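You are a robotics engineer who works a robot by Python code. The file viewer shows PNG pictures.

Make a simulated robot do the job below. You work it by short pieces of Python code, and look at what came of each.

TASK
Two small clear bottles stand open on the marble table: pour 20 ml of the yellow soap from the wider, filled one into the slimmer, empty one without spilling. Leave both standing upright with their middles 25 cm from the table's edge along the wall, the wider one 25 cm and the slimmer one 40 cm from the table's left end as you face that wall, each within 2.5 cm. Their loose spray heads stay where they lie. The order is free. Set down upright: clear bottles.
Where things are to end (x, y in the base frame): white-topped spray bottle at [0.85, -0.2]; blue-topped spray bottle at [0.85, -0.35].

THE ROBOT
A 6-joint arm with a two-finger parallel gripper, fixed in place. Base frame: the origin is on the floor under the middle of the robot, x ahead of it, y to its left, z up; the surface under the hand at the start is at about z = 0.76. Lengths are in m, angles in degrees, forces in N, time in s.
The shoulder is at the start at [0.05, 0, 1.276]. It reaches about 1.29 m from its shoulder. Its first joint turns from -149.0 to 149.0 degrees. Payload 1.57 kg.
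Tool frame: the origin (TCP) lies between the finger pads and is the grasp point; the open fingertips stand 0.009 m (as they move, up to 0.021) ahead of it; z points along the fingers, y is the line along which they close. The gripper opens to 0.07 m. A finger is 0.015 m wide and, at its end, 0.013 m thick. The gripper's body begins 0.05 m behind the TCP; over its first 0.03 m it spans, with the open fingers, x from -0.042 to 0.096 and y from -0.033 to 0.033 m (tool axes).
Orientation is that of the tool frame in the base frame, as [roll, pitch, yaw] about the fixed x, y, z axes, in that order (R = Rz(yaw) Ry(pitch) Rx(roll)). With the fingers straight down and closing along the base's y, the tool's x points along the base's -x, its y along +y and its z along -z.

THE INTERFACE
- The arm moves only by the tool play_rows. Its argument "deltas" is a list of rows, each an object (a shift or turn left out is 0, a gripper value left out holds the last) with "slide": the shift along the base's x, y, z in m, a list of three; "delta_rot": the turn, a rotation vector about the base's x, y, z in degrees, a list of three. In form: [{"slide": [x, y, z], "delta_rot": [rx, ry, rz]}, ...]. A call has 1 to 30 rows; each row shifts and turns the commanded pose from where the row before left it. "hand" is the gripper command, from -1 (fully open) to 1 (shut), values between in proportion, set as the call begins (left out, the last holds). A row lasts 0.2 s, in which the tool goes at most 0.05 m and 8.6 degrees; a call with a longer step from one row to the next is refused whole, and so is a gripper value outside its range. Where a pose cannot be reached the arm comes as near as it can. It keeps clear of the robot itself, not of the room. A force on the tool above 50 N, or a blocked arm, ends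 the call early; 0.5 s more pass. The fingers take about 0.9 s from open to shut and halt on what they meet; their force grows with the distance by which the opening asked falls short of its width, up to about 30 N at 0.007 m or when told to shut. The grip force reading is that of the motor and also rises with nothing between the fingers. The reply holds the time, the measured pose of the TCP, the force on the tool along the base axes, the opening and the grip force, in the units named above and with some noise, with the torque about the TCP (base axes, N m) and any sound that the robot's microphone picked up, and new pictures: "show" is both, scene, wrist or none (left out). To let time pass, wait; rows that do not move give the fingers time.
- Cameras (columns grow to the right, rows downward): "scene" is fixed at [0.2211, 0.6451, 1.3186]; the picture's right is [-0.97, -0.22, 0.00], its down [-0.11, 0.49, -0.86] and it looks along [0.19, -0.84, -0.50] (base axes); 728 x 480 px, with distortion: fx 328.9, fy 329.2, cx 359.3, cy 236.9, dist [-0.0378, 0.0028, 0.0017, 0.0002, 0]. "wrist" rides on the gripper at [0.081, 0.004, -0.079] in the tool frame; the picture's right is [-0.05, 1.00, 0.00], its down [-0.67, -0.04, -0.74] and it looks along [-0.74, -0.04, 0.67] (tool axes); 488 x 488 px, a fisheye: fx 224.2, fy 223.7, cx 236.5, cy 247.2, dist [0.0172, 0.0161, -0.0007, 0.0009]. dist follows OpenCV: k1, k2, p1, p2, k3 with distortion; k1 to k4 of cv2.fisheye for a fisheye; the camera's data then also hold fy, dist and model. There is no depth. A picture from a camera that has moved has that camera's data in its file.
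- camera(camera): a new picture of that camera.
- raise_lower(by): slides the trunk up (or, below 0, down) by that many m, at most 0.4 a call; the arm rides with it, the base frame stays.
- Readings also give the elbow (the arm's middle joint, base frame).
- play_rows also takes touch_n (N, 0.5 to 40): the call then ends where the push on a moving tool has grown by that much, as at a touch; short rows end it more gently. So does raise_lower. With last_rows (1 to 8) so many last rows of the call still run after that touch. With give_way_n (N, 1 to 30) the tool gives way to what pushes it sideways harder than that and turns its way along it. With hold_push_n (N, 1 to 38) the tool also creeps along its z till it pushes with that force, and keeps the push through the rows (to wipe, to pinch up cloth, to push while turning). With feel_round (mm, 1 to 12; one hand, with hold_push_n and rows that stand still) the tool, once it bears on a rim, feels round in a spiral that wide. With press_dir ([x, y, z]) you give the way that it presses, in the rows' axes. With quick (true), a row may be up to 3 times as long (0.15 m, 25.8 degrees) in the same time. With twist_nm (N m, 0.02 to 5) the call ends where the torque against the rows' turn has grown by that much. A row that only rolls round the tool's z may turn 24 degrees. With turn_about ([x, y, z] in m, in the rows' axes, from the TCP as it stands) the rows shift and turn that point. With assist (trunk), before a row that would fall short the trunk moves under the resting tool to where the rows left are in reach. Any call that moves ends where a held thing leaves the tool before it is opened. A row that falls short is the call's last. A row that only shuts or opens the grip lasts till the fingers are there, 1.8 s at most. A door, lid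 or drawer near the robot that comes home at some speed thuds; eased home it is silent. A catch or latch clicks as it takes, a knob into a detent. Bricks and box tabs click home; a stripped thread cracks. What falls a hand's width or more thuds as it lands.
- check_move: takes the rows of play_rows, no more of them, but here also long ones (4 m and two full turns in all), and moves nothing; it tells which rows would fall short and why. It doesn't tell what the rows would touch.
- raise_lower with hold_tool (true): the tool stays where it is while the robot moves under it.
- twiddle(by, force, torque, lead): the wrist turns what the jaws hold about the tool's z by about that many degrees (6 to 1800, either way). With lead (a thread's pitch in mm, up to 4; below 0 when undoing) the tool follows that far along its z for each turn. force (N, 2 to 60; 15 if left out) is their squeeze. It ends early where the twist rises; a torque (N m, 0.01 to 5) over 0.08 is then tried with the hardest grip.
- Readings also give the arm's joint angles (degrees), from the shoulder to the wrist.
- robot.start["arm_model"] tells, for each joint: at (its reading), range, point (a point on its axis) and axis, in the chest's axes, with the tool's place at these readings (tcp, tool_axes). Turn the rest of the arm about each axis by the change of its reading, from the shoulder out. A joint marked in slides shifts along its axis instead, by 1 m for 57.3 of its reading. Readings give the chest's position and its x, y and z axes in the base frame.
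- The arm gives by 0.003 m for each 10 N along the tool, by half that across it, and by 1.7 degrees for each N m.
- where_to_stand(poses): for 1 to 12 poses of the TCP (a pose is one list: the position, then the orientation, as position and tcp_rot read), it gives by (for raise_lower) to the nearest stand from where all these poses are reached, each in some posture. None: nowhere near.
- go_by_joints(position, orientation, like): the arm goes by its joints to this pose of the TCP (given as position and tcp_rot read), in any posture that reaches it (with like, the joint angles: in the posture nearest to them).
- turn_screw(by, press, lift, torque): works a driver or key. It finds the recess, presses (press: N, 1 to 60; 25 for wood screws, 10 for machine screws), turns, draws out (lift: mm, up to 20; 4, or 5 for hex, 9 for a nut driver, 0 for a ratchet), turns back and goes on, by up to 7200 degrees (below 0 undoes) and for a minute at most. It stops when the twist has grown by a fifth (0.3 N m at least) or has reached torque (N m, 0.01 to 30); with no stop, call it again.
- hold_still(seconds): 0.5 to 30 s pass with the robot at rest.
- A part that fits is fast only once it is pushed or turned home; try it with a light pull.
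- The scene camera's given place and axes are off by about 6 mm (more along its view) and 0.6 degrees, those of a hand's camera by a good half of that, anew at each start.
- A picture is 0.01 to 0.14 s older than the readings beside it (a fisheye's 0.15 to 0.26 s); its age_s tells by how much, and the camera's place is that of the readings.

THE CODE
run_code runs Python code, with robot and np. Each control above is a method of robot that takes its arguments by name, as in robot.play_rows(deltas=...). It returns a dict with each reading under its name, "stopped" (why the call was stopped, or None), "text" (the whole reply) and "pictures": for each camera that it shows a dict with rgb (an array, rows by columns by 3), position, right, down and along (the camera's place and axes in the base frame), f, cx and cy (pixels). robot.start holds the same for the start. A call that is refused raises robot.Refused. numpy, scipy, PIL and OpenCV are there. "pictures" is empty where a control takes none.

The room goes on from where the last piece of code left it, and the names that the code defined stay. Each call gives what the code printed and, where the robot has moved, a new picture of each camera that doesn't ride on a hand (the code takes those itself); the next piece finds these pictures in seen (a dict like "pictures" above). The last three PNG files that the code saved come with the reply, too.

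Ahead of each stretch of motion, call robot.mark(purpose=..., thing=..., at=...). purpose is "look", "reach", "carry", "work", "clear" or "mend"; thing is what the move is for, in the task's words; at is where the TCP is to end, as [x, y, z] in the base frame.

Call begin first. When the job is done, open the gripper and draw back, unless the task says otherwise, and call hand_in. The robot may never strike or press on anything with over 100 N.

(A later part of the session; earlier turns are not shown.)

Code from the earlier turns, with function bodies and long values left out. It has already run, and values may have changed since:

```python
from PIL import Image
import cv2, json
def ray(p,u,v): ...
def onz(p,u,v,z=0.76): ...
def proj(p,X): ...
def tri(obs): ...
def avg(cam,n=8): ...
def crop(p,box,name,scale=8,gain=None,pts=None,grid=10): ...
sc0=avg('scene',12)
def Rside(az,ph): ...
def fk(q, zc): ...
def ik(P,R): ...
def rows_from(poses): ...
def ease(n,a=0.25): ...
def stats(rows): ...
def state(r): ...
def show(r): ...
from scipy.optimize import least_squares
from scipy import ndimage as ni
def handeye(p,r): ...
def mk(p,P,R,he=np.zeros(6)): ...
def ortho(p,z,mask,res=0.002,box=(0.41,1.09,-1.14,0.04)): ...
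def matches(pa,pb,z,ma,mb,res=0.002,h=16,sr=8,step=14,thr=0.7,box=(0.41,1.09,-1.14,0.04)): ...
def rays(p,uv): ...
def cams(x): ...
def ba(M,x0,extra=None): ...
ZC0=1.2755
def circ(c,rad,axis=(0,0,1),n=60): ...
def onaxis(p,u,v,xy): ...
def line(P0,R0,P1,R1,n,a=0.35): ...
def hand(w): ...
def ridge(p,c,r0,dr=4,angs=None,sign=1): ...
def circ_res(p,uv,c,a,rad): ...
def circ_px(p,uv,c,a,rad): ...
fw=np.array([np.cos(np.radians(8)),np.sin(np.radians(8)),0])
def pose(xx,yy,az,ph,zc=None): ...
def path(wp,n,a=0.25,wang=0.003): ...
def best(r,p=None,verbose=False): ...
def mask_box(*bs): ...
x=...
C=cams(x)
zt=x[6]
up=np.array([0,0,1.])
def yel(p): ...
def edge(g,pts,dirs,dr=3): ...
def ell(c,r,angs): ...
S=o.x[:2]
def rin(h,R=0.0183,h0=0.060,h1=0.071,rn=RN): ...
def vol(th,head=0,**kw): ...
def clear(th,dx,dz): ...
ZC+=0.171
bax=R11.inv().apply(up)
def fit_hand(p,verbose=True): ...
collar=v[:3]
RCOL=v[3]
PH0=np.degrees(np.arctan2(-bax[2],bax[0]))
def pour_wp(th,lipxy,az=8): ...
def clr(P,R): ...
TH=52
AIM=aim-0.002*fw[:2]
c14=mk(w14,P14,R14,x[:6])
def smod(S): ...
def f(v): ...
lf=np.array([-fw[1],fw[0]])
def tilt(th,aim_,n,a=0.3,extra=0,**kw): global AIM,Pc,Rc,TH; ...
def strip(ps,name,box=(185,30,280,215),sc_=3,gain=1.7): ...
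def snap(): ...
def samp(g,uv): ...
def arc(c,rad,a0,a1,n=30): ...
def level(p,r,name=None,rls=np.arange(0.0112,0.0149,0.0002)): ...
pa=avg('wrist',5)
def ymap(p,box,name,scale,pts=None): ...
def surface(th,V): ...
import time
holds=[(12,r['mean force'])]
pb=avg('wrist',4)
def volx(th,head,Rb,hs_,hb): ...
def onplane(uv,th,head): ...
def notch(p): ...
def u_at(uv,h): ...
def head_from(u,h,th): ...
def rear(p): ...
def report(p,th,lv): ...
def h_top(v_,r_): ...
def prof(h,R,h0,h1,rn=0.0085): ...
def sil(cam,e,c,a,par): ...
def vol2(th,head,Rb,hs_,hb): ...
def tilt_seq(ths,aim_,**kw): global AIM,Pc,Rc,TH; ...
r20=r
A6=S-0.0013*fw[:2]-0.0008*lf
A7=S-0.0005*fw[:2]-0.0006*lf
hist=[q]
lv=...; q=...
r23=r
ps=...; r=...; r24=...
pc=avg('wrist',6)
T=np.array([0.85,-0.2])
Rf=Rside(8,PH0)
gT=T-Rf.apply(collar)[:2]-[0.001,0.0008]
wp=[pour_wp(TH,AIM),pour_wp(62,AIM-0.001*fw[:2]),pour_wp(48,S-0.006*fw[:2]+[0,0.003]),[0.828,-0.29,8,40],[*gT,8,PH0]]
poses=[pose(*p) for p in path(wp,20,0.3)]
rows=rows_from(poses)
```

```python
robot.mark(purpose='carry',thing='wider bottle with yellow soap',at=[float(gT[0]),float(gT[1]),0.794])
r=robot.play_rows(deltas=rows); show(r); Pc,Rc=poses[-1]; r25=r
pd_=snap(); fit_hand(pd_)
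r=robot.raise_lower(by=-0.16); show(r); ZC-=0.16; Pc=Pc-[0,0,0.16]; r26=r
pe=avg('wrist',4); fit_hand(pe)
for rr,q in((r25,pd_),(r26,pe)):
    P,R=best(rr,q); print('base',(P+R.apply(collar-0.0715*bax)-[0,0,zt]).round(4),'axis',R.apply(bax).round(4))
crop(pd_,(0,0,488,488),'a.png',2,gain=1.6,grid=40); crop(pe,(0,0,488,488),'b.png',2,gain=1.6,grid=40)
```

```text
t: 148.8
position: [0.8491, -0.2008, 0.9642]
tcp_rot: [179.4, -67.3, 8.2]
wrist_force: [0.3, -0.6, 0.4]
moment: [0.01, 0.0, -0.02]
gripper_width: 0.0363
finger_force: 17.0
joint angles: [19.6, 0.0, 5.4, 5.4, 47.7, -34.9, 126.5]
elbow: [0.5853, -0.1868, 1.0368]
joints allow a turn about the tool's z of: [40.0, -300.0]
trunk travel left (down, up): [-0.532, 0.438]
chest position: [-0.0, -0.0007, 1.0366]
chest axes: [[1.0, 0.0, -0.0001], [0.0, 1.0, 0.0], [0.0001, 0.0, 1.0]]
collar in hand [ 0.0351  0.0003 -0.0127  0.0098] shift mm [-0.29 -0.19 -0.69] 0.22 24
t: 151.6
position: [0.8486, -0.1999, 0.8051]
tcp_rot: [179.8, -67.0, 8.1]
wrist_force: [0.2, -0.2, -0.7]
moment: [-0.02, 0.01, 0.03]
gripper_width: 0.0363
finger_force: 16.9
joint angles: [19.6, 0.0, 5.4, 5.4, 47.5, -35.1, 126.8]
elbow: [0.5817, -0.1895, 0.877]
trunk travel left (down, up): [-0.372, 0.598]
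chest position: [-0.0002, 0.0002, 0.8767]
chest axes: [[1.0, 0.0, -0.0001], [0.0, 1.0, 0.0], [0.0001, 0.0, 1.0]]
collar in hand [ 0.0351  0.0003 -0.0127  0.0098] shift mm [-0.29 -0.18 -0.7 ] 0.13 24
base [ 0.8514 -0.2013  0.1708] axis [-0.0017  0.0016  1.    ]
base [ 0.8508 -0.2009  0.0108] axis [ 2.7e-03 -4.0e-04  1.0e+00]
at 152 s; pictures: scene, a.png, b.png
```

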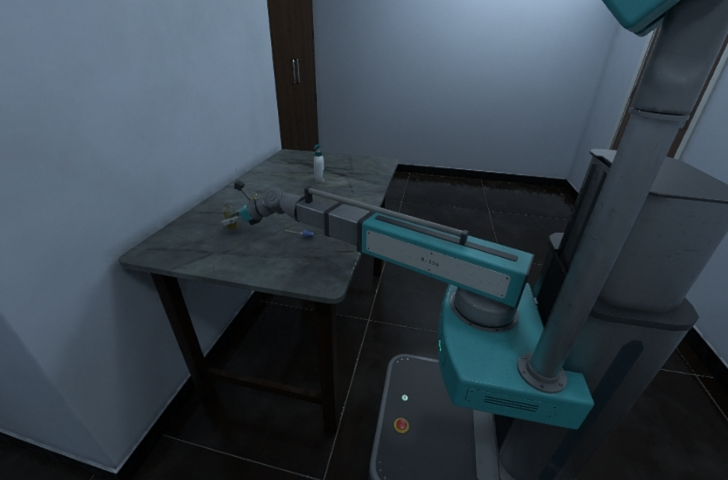

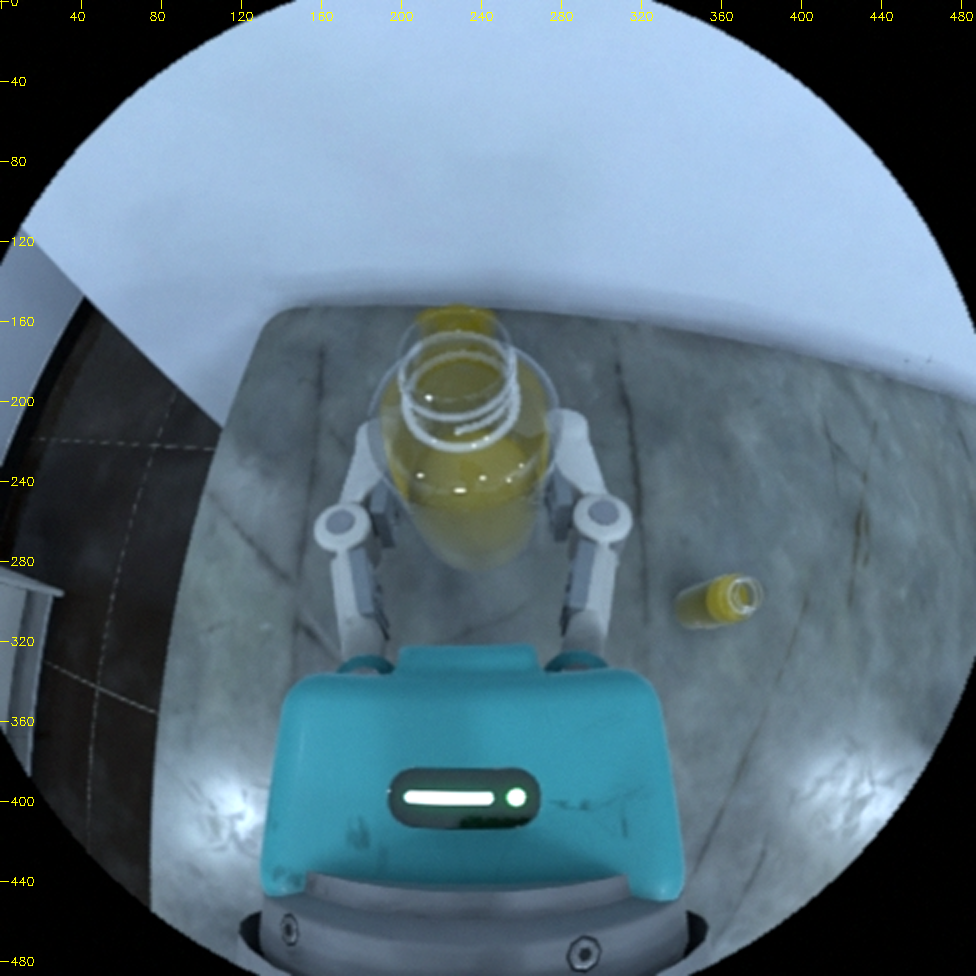

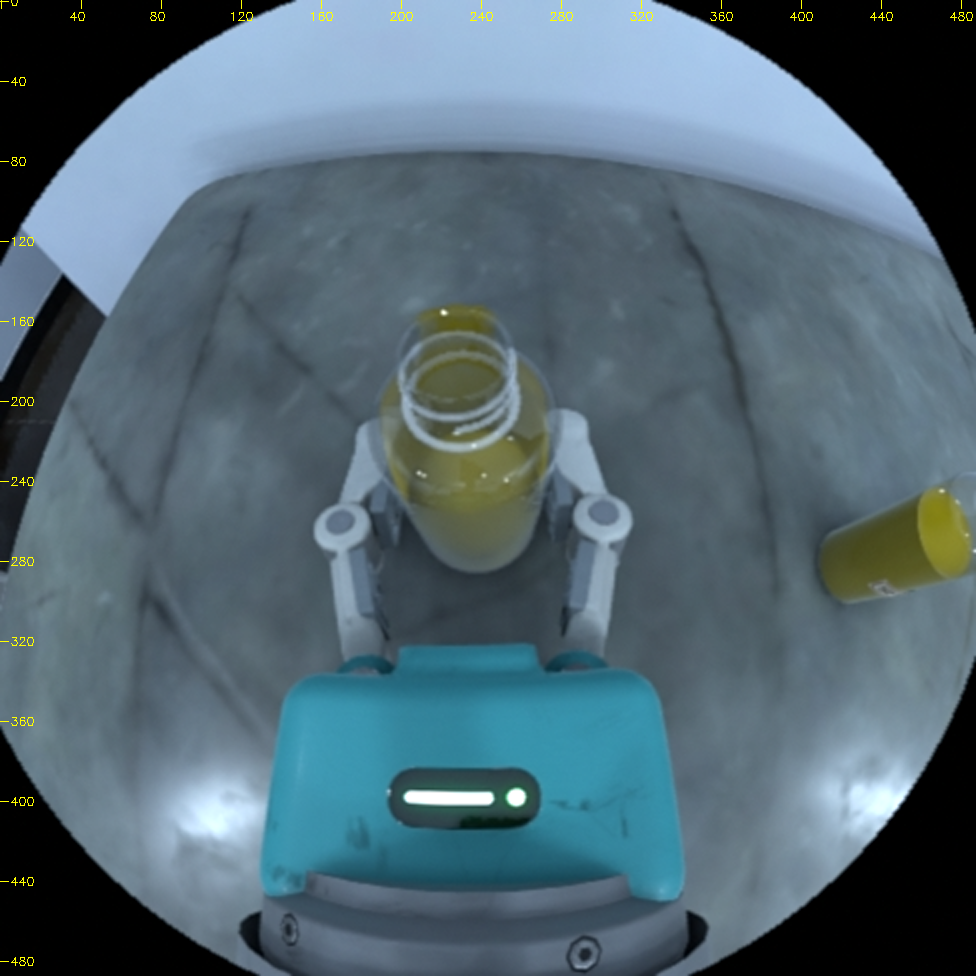

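```python
r=robot.raise_lower(by=-0.0105,touch_n=3); show(r); r27=r
ZC=ZC0-0.771-r['trunk travel left (down, up)'][0]; Pc=pose(Pc[0],Pc[1],8,PH0)[0]
pf=snap(); v=fit_hand(pf); crop(pf,(130,130,350,340),'a.png',4,gain=1.7,grid=20)
P,R=best(r,pf); print('base',(P+R.apply(collar-0.0715*bax)-[0,0,zt]).round(4))
if np.linalg.norm(v[:3]-collar)<0.0006:
    robot.mark(purpose='clear',thing='wider bottle with yellow soap',at=[0.735,-0.216,0.84])
    r=robot.play_rows(deltas=[{}],hand=-1); show(r); r28=r
    pg=avg('wrist',3); fit_hand(pg); crop(pg,(130,130,350,340),'b.png',4,gain=1.7,grid=20)
```

```text
t: 153.2
position: [0.8484, -0.2006, 0.7944]
tcp_rot: [179.6, -66.9, 8.1]
wrist_force: [-0.2, 0.4, -0.2]
moment: [0.01, -0.02, 0.02]
gripper_width: 0.0363
finger_force: 16.7
joint angles: [19.6, 0.0, 5.4, 5.4, 47.2, -35.2, 127.0]
elbow: [0.5866, -0.1925, 0.8674]
trunk travel left (down, up): [-0.362, 0.608]
chest position: [0.0002, -0.0003, 0.8681]
chest axes: [[1.0, 0.0, -0.0002], [0.0, 1.0, 0.0], [0.0002, 0.0, 1.0]]
collar in hand [ 0.035   0.0003 -0.0127  0.0098] shift mm [-0.3  -0.22 -0.71] 0.11 24
base [ 8.506e-01 -2.015e-01  7.000e-04]
t: 154.4
position: [0.8484, -0.2006, 0.7942]
tcp_rot: [179.9, -67.4, 7.8]
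wrist_force: [-0.2, 0.0, 0.6]
mean force: [0.07, 0.12, -0.12]
moment: [-0.02, 0.0, 0.02]
gripper_width: 0.0699
finger_force: 0.1
joint angles: [19.6, 0.0, 5.4, 5.4, 47.9, -35.0, 126.5]
elbow: [0.5817, -0.1904, 0.8661]
joints allow a turn about the tool's z of: [40.0, -300.0]
trunk travel left (down, up): [-0.362, 0.608]
chest position: [-0.0, -0.0006, 0.8657]
chest axes: [[1.0, 0.0, -0.0001], [0.0, 1.0, 0.0], [0.0001, 0.0, 1.0]]
collar in hand [ 0.0348  0.0002 -0.0134  0.0096] shift mm [-0.56 -0.23 -1.35] 0.2 24
at 154 s; pictures: scene, a.png, b.png
```

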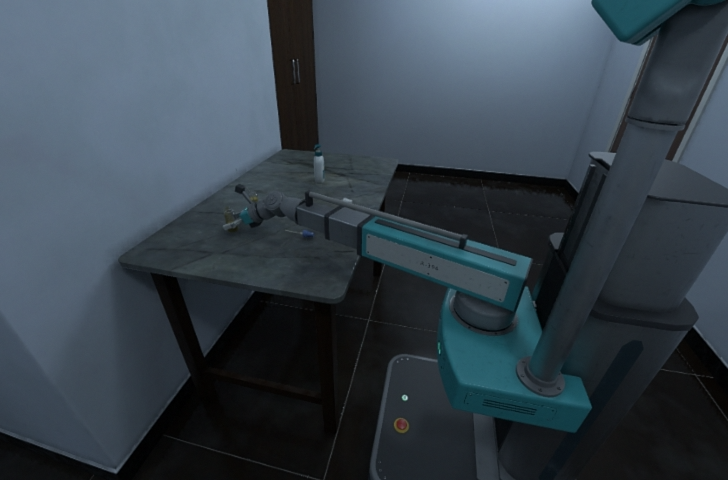

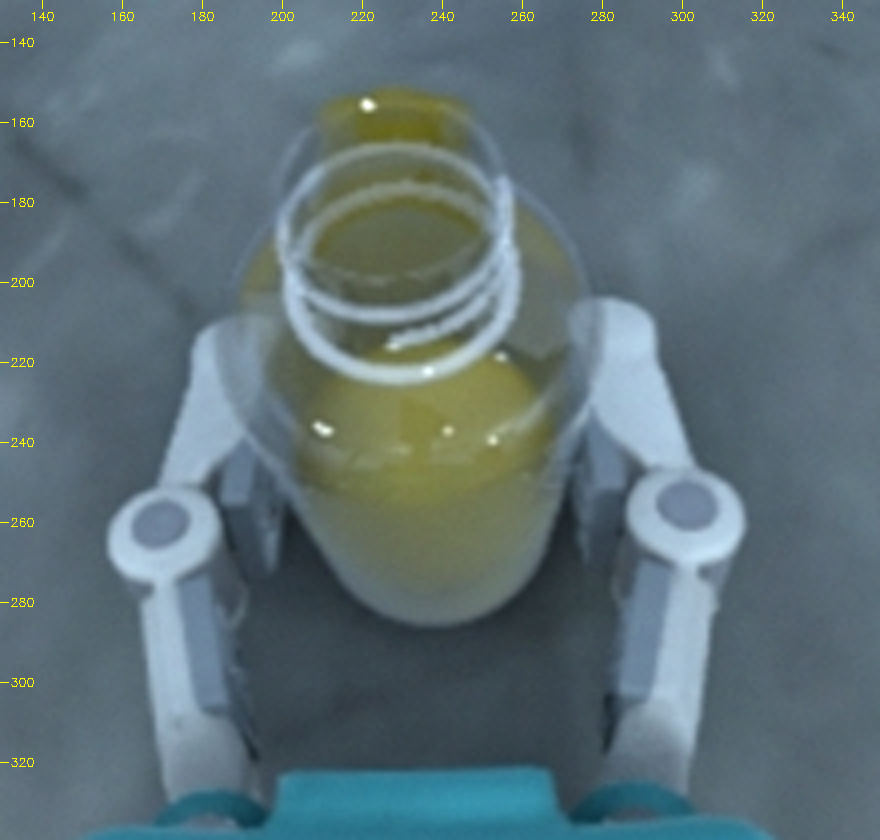

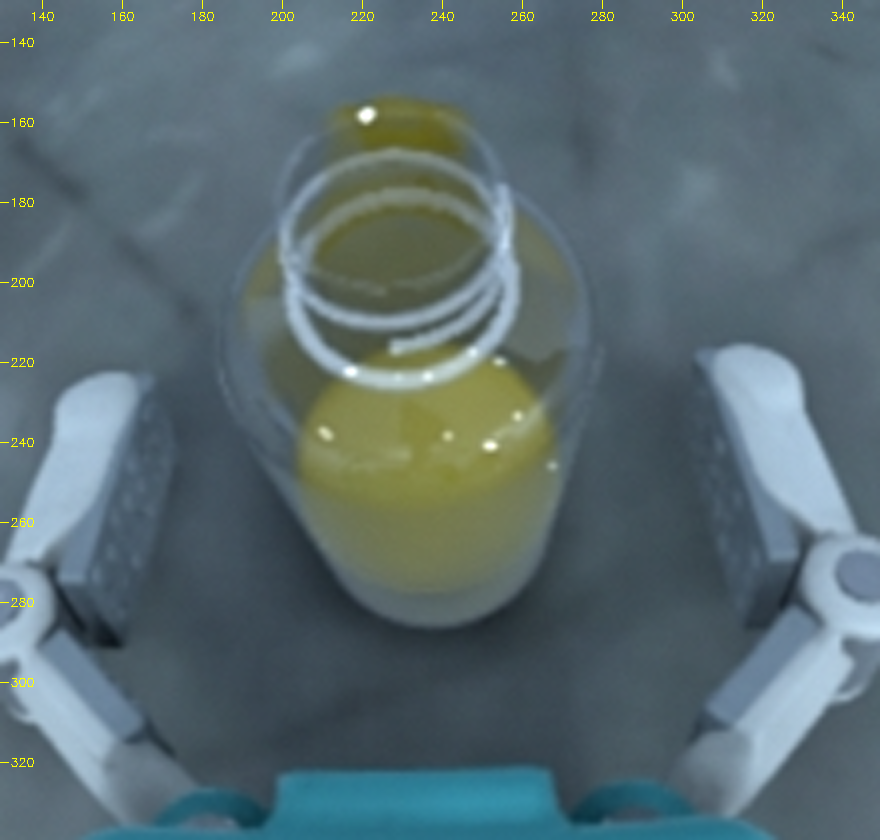

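```python
wp=[[Pc[0],Pc[1],8,PH0],[*(Pc-0.045*fw)[:2],8,18],[*(Pc-0.12*fw)[:2],8,5]]
poses=[pose(*p) for p in path(wp,9,0.35)]; rows=rows_from(poses); print(stats(rows),robot.check_move(deltas=rows)['text'])
robot.mark(purpose='clear',thing='wider bottle with yellow soap',at=[float(v) for v in poses[-1][0]])
r=robot.play_rows(deltas=rows); show(r); Pc,Rc=poses[-1]; r29=r
ph=avg('wrist',8); ch=mk(ph,*best(r,ph),x[:6])
crop(ph,(0,0,488,488),'a.png',2,gain=1.6,grid=40)
u,v=proj(ch,[*T,0.80])[0].astype(int); crop(ch,(u-40,v-55,u+40,v+50),'b.png',9)
u,v=proj(ch,[*S,0.80])[0].astype(int); crop(ch,(u-45,v-50,min(u+45,488),v+45),'c.png',9)
```

```text
(9, np.float64(0.01975265290645023), np.float64(3.0697991648273035)) every row is in reach
t: 156.7
position: [0.7301, -0.2167, 0.8498]
tcp_rot: [-178.8, -84.7, 6.4]
wrist_force: [-0.2, -0.1, -0.2]
moment: [-0.01, -0.04, 0.01]
gripper_width: 0.0699
finger_force: 0.0
joint angles: [26.1, 0.0, 2.1, 2.1, 80.6, -34.2, 97.9]
elbow: [0.4546, -0.1978, 0.8643]
joints allow a turn about the tool's z of: [70.0, -270.0]
trunk travel left (down, up): [-0.362, 0.608]
chest position: [-0.0005, -0.0008, 0.8672]
chest axes: [[1.0, 0.0, -0.0001], [0.0, 1.0, 0.0], [0.0001, 0.0, 1.0]]
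at 157 s; pictures: scene, a.png, b.png, c.png
```

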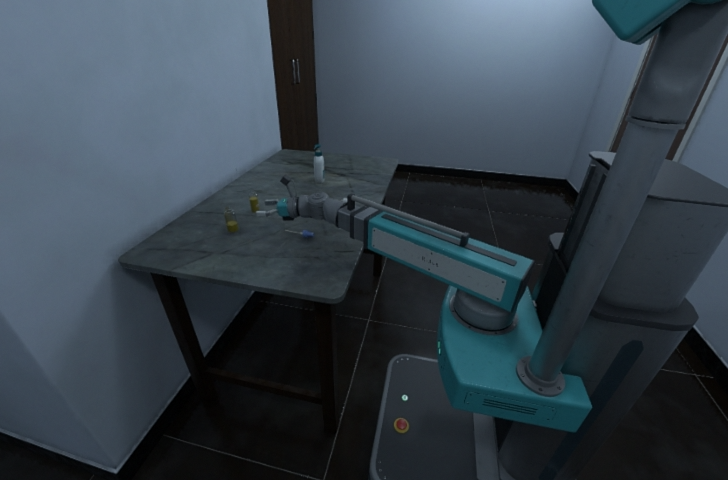

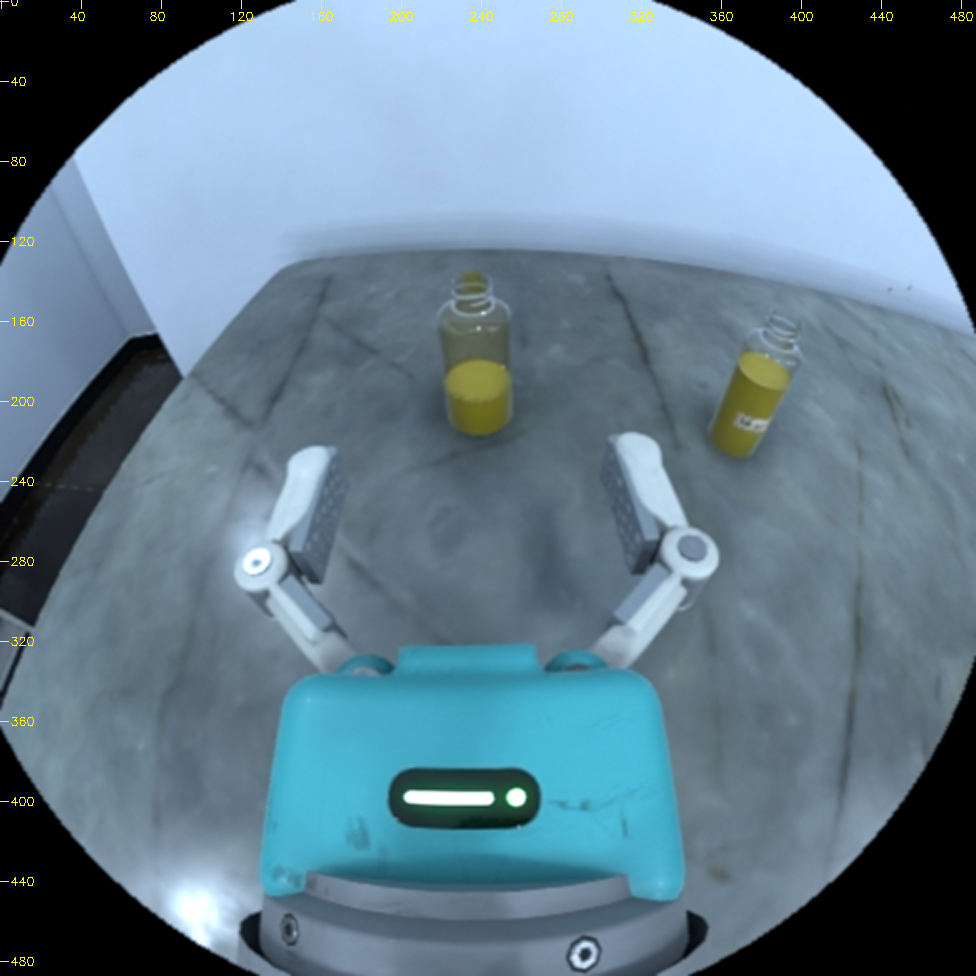

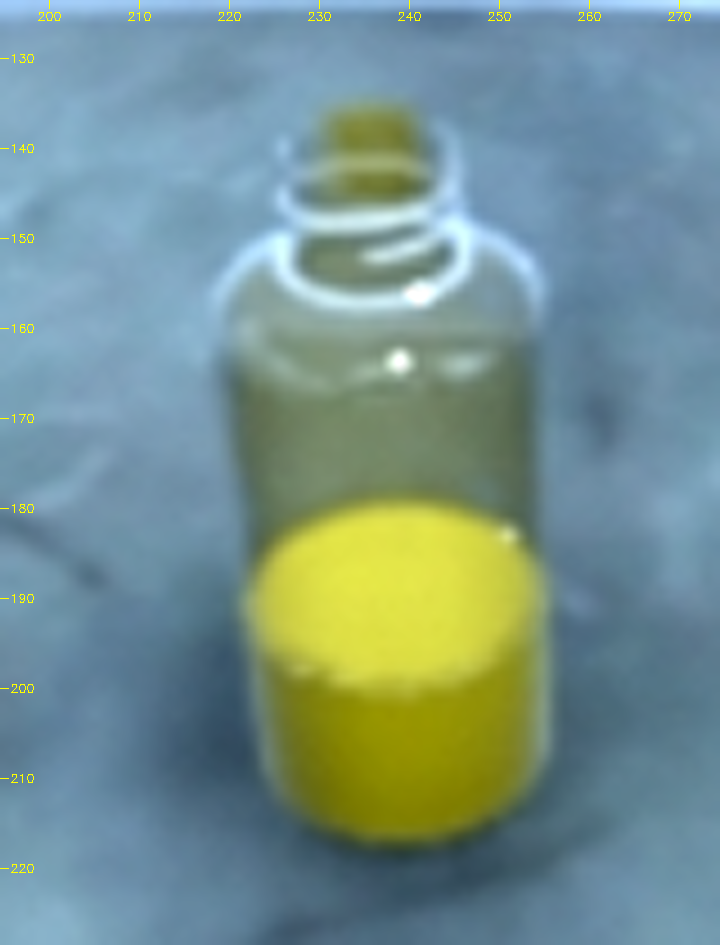

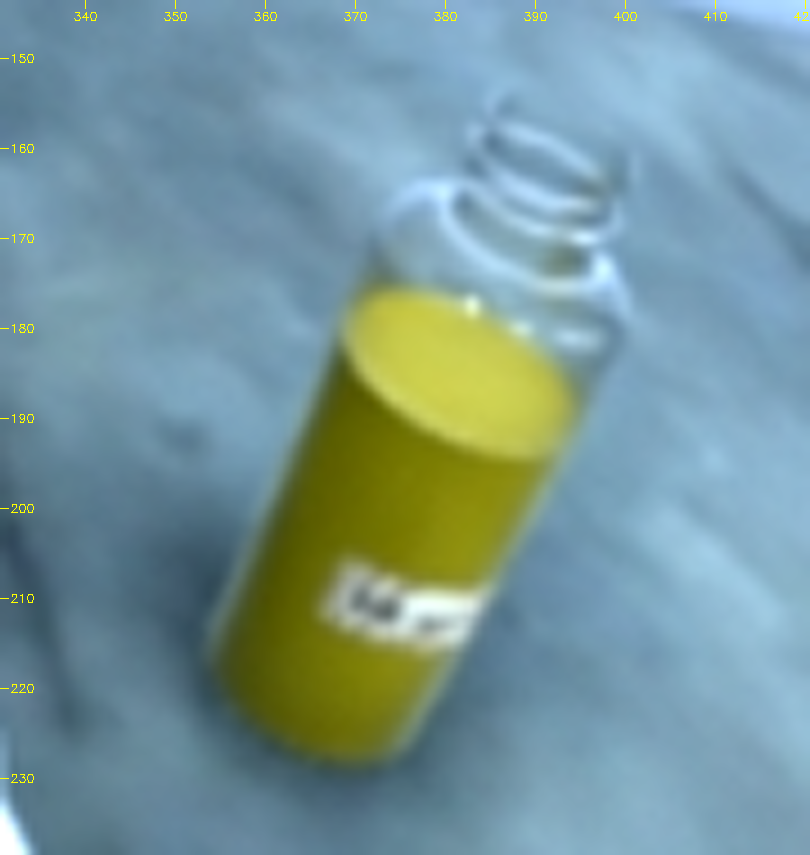

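```python
ph=avg('wrist',20); ch=mk(ph,*best(r29,ph),x[:6])
Yh=ni.gaussian_filter(yel(ph),0.6); Gh=ni.gaussian_filter(ph['rgb'][...,1],0.6); Bh=ni.gaussian_filter(ph['rgb'][...,2],0.6)
def edges3(g,c,rad,a0,a1,n,dr=2.5):
    uv=proj(ch,arc(c,rad,a0,a1,n)); t=np.gradient(uv,axis=0); return edge(g,uv,np.c_[t[:,1],-t[:,0]],dr)
outp=[]
for nm,xy,lv,rad,az in(('wide',np.array([0.8506,-0.201]),0.027,0.0186,0),('slim',S-[0.001,0],0.0505,0.0148,-42)):
    v=np.r_[xy,lv,rad]
    for it in range(3):
        es=np.vstack([edges3(Yh,[*v[:2],zt+v[2]],v[3],az-80,az+80,15),edges3(Gh,[*v[:2],zt+v[2]],v[3],az+120,az+240,12)]); eb=edges3(Yh,[*v[:2],zt+.0007],v[3],az+110,az+250,14)
        o=least_squares(lambda v:np.r_[circ_px(ch,es,np.r_[v[:2],zt+v[2]],up,v[3]),circ_px(ch,eb,np.r_[v[:2],zt+.0007],up,v[3])],v,x_scale=1e-3); v=o.x
    print(nm,v.round(4),np.std(o.fun).round(2)); outp+=[es,eb]
crop(ch,(205,125,410,240),'a.png',6,gain=1.6,pts=np.vstack(outp),grid=20)
sc=avg('scene',10)
Image.fromarray(np.vstack([cv2.resize(np.clip(q['rgb'][135:250,200:380]*2,0,255).astype(np.uint8),None,fx=5,fy=5,interpolation=cv2.INTER_CUBIC) for q in(sc0,sc)])).save('b.png')
# unroll label
def unroll(c,xy,a0,a1):
    A,Hh=np.meshgrid(np.radians(np.linspace(a0,a1,700)),np.linspace(0.034,0.014,420))
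    uv=proj(c,np.c_[xy[0]+.0152*np.cos(A.ravel()),xy[1]+.0152*np.sin(A.ravel()),zt+Hh.ravel()]).astype(np.float32).reshape(420,700,2)
    im=cv2.remap(np.array(c['rgb'],np.float32).mean(2),uv[...,0],uv[...,1],cv2.INTER_LANCZOS4); return ((im-im.min())/np.ptp(im)*255).astype(np.uint8)
Image.fromarray(np.vstack([unroll(ch,v[:2],100,230),unroll(C[3],[1.0378,-0.3994],100,230)])).save('c.png')
```

```text
wide [ 0.8519 -0.2015  0.0259  0.0176] 0.56
slim [ 0.8481 -0.3536  0.0519  0.0153] 0.33
at 157 s; pictures: a.png, b.png, c.png
```

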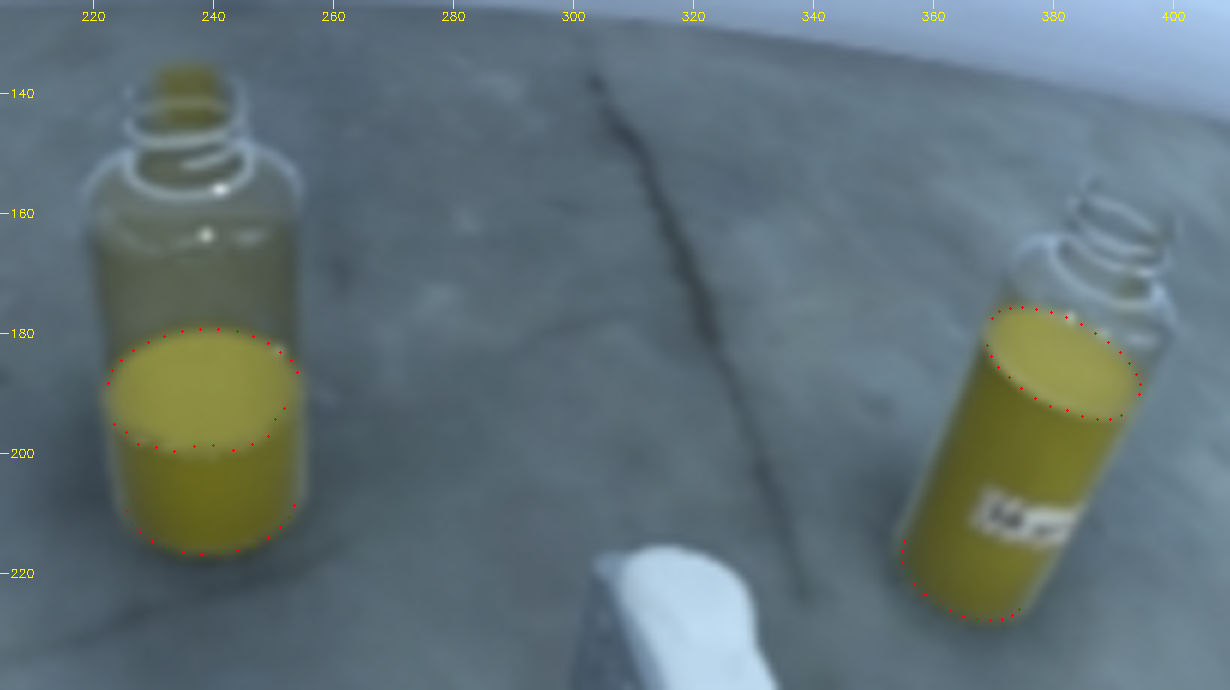

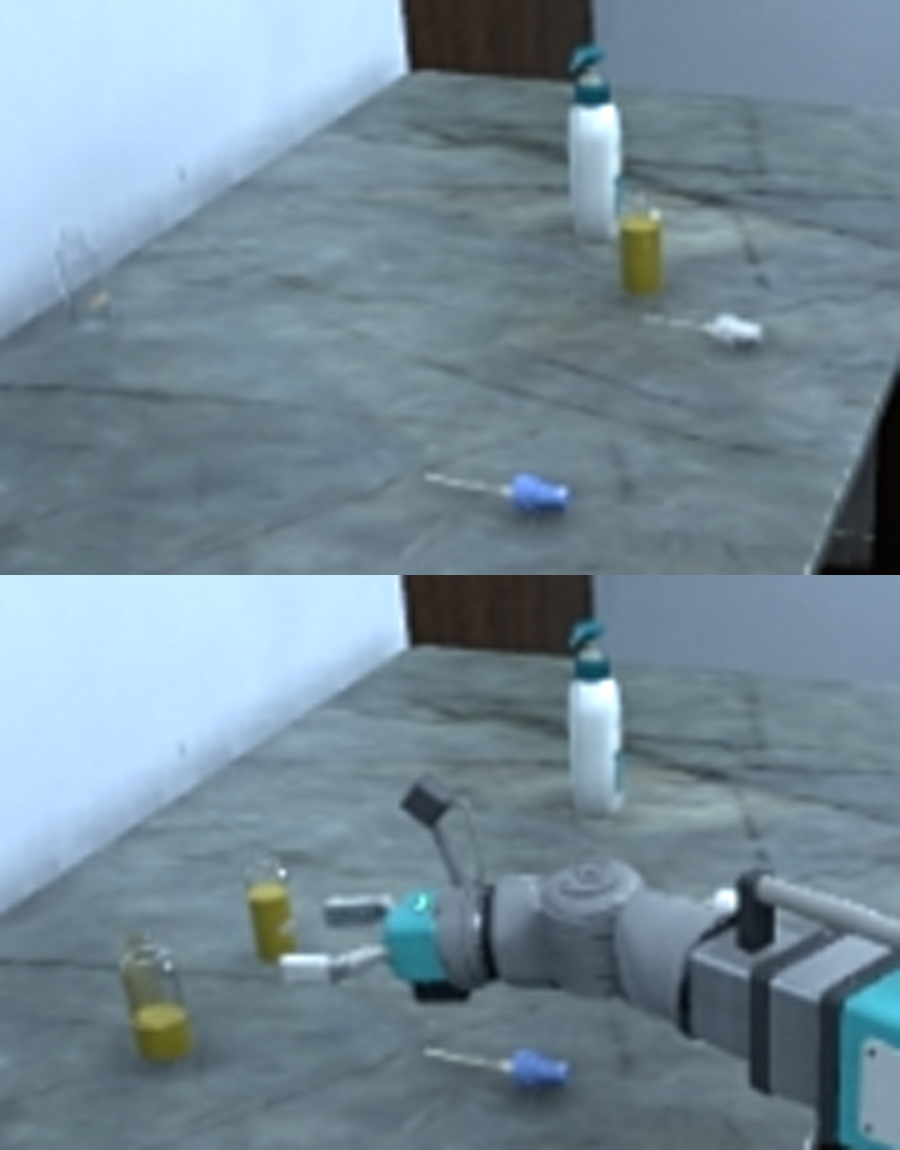

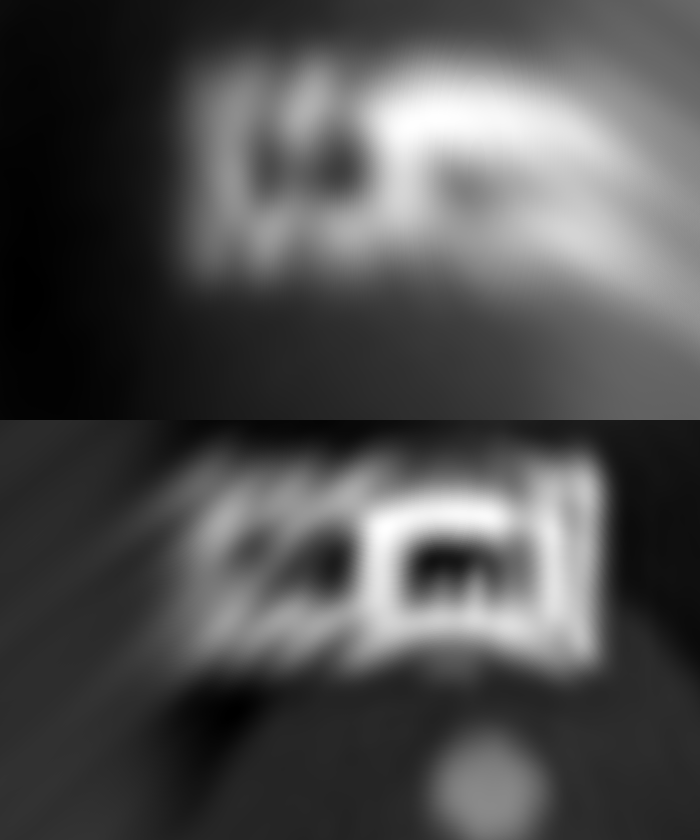

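```python
r=robot.hold_still(seconds=12); print(r['mean force'])
ph=avg('wrist',10); ch=mk(ph,*best(r,ph),x[:6])
Yh=ni.gaussian_filter(yel(ph),0.6); Gh=ni.gaussian_filter(ph['rgb'][...,1],0.6); outp=[]
for nm,xy,lv,rad,az in(('wide',np.array([0.8506,-0.201]),0.027,0.0186,0),('slim',S-[0.001,0],0.0505,0.0148,-42)):
    v=np.r_[xy,lv,rad]
    for it in range(3):
        es=np.vstack([edges3(Yh,[*v[:2],zt+v[2]],v[3],az-80,az+80,15),edges3(Gh,[*v[:2],zt+v[2]],v[3],az+120,az+240,12)]); eb=edges3(Yh,[*v[:2],zt+.0007],v[3],az+110,az+250,14)
        o=least_squares(lambda v:np.r_[circ_px(ch,es,np.r_[v[:2],zt+v[2]],up,v[3]),circ_px(ch,eb,np.r_[v[:2],zt+.0007],up,v[3])],v,x_scale=1e-3); v=o.x
    print(nm,v.round(4),np.std(o.fun).round(2))
crop(ch,(195,115,420,250),'a.png',6,gain=1.6,grid=20)
crop(pe,(395,225,488,315),'b.png',10)
```

```text
[0.04, 0.03, 0.04]
wide [ 0.8522 -0.2015  0.0251  0.0181] 0.35
slim [ 0.8478 -0.3528  0.0518  0.0151] 0.37
at 169 s; pictures: scene, a.png, b.png
```

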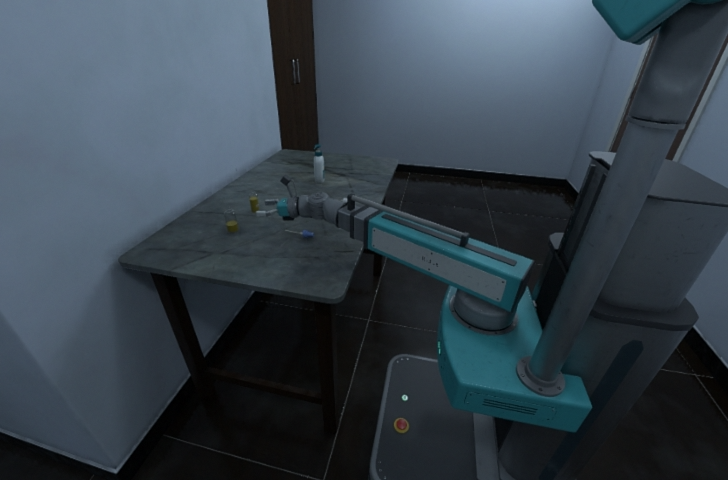

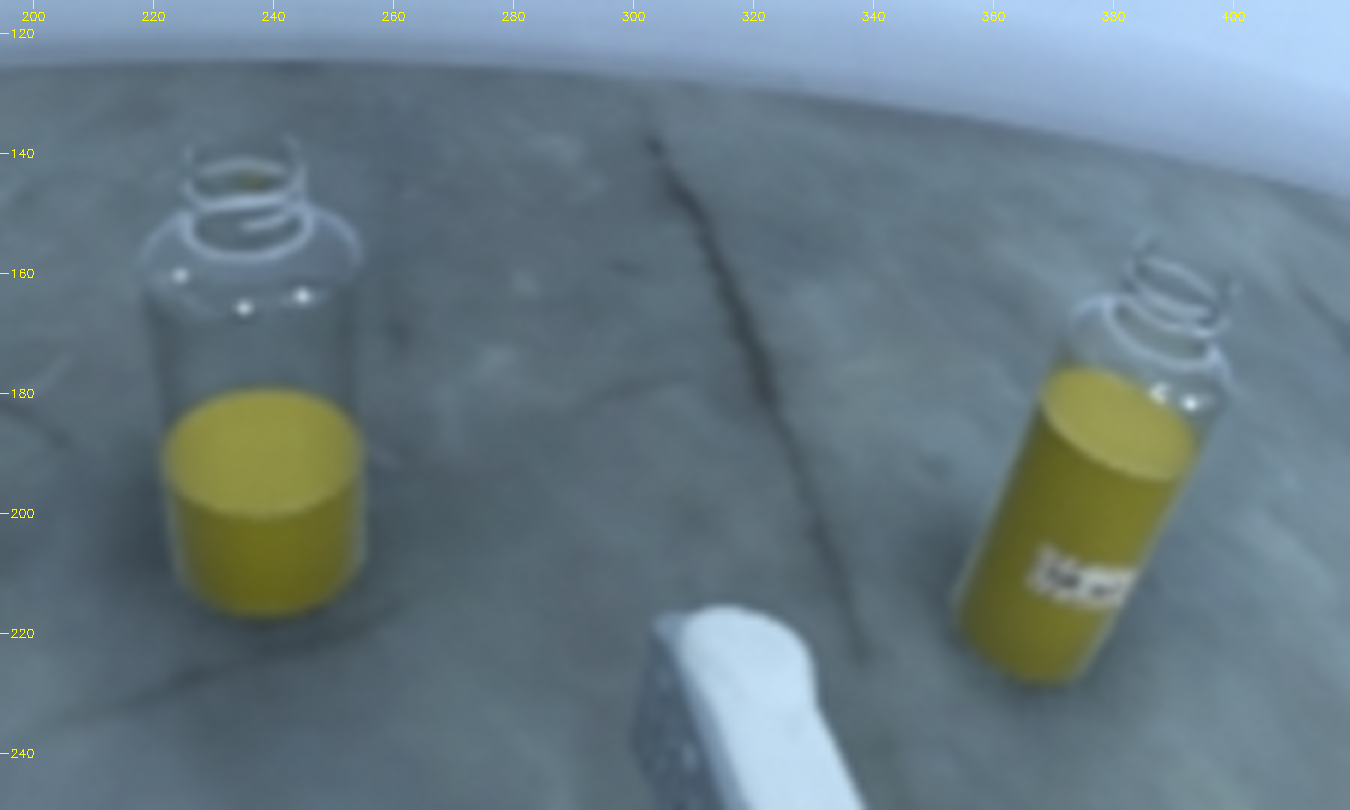

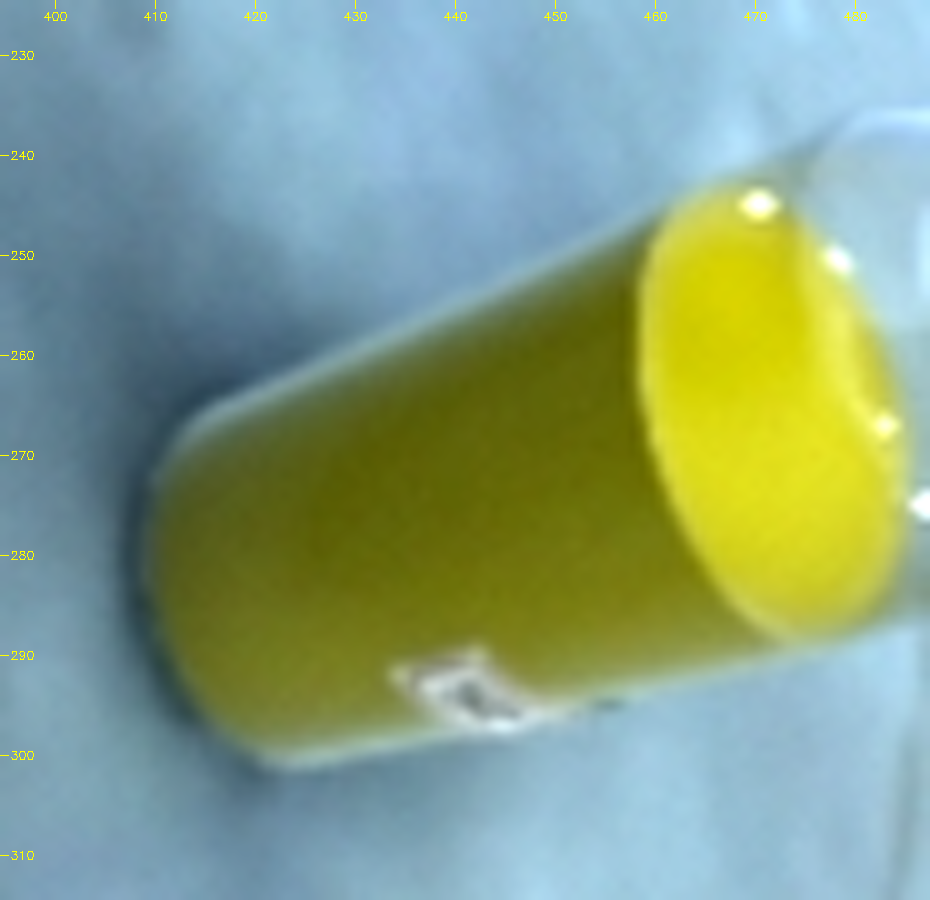

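```python
base=[]; t0=time.time()
for k in range(5):
    r=robot.hold_still(seconds=30); base.append(r['mean force']); print(r['t'],r['mean force'],round(time.time()-t0))
print(np.mean(base,0),np.std(base,0,ddof=1))
def rear2(p,lo,hi):
    Yy=ni.gaussian_filter(yel(p),0.8); pr=Yy[lo:hi,222:254].mean(1); g=-np.gradient(pr); k=g.argmax(); kk=np.arange(max(k-2,0),min(k+3,hi-lo)); w_=np.clip(g[kk],0,None)**2
    return lo+(kk*w_).sum()/w_.sum()
for q,th,lv,lo,hi in((pa,78.7,.0168,262,284),(pb,78.7,.0205,262,284),(r20['pictures']['wrist'],82.8,.025,259,280),(pc,74.0,.0483,259,280)):
    rv=rear2(q,lo,hi); s_=f'{th} rear {rv:.1f}'
    for Rb,Rs,hb in((.0153,.0118,.0033),(.0185,.0146,.0007)):
        hd=head_from(u_at((238,rv),.0033),.0033,th); a=volx(th,hd,Rb,.062,hb); b=np.pi*Rs**2*(lv-hb)*1e6; s_+=f' | {a:.1f}+{b:.1f}={a+b:.1f}'
    print(s_)
q=hist[-1]; ymap(q,(180,20,275,125),'a.png',9); ymap(pe,(175,145,290,295),'b.png',6); crop(pe,(175,145,290,295),'c.png',6)
```

```text
198.7 [-0.02, -0.02, 0.01] 30
228.7 [0.05, -0.02, 0.0] 59
258.7 [0.0, 0.03, 0.01] 88
288.7 [-0.07, -0.06, -0.05] 115
318.7 [0.05, 0.02, -0.03] 145
[ 0.002 -0.01  -0.012] [0.05069517 0.03605551 0.02683282]
78.7 rear 273.9 | 35.9+5.9=41.8 | 50.7+10.8=61.5
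78.7 rear 272.8 | 34.5+7.5=42.0 | 49.0+13.3=62.3
82.8 rear 266.7 | 32.2+9.5=41.7 | 45.6+16.3=61.9
74.0 rear 264.8 | 18.2+19.7=37.9 | 29.3+31.9=61.1
at 319 s; pictures: scene, a.png, b.png, c.png
```

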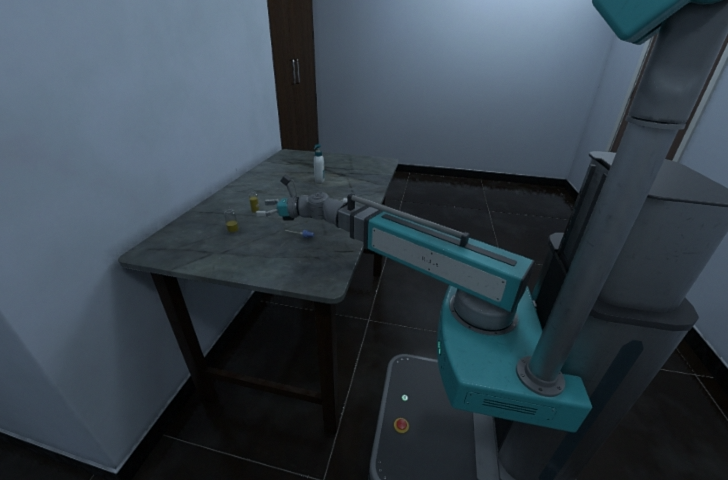

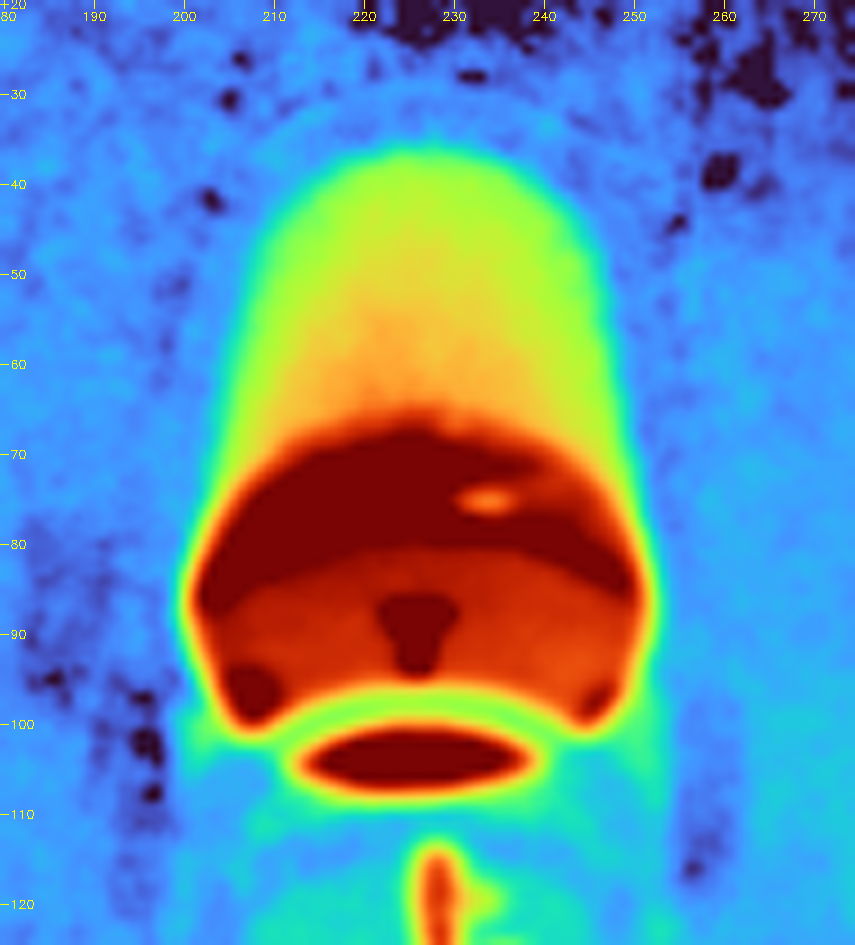

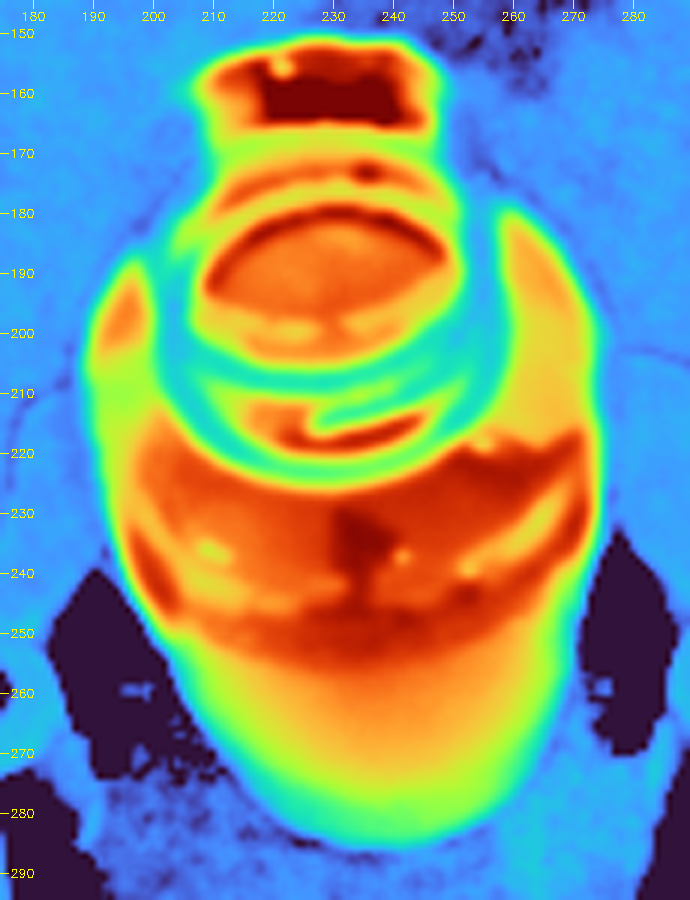

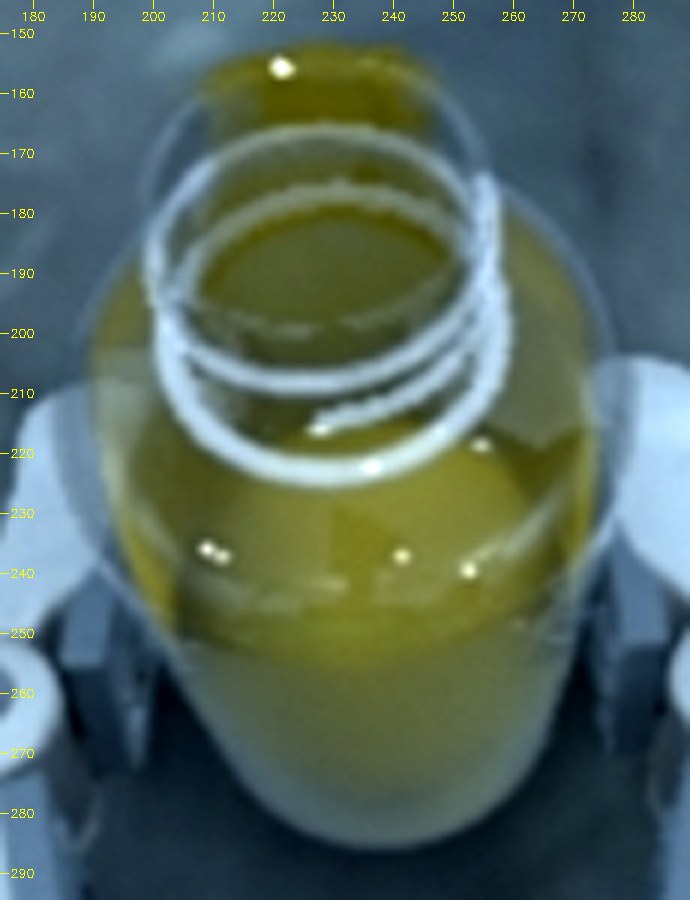

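```python
wp=[[Pc[0],Pc[1],8,5],[0.732,-0.30,8,10],[0.748,-0.355,8,16],[0.775,-0.3612,8,20]]
poses=[pose(*p) for p in path(wp,11,0.35)]; rows=rows_from(poses); print(stats(rows),robot.check_move(deltas=rows)['text'])
robot.mark(purpose='mend',thing='slimmer bottle (check the amount of soap)',at=[0.842,-0.351,0.794])
r=robot.play_rows(deltas=rows); show(r); Pc,Rc=poses[-1]; r30=r
pi_=avg('wrist',30); P,R=best(r,pi_,True); ch=mk(pi_,P,R,x[:6]); print(P-Pc)
Yh=ni.gaussian_filter(yel(pi_),0.6); Gh=ni.gaussian_filter(pi_['rgb'][...,1],0.6)
def fitb(xy,lv,rad,az):
    v=np.r_[xy,lv,rad]
    for it in range(3):
        es=np.vstack([edges3(Yh,[*v[:2],zt+v[2]],v[3],az-80,az+80,15),edges3(Gh,[*v[:2],zt+v[2]],v[3],az+120,az+240,12)]); eb=edges3(Yh,[*v[:2],zt+.0007],v[3],az+110,az+250,14)
        o=least_squares(lambda v:np.r_[circ_px(ch,es,np.r_[v[:2],zt+v[2]],up,v[3]),circ_px(ch,eb,np.r_[v[:2],zt+.0007],up,v[3])],v,x_scale=1e-3); v=o.x
    print(v.round(4),np.std(o.fun).round(2)); return v
vs=fitb(S,0.051,0.0148,0)
u,v=proj(ch,[*S,0.80])[0].astype(int); crop(ch,(u-40,v-65,u+40,v+55),'b.png',8,pts=proj(ch,np.vstack([circ([*vs[:2],zt+.0715],RCOL),circ([*vs[:2],zt+vs[2]],vs[3])])))
Image.fromarray(unroll(ch,vs[:2],100,230)).save('c.png')
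```

```text
(11, np.float64(0.024399524366591954), np.float64(2.309396816158232)) every row is in reach
t: 321.3
position: [0.7763, -0.3614, 0.8012]
tcp_rot: [179.5, -70.1, 8.4]
wrist_force: [0.7, 0.2, -0.6]
moment: [-0.02, 0.0, -0.02]
gripper_width: 0.0699
finger_force: 0.1
joint angles: [34.9, 0.0, 5.5, 5.5, 61.8, -46.2, 110.1]
elbow: [0.521, -0.3309, 0.8653]
joints allow a turn about the tool's z of: [60.0, -280.0]
trunk travel left (down, up): [-0.362, 0.608]
chest position: [-0.0002, 0.0009, 0.8656]
chest axes: [[1.0, 0.0, -0.0001], [0.0, 1.0, 0.0], [0.0001, 0.0, 1.0]]
[[ 0.7763 -0.3614  0.8012]
 [ 0.7745 -0.3611  0.803 ]
 [ 0.7761 -0.3629  0.8027]] [array([ 0.01, -0.03,  0.07]), array([-0.07, -0.  , -0.09]), array([0.06, 0.04, 0.02])]
[ 0.00063639 -0.00059357 -0.00055077]
[ 0.8464 -0.3511  0.0518  0.0152] 0.53
at 321 s; pictures: scene, b.png, c.png
```

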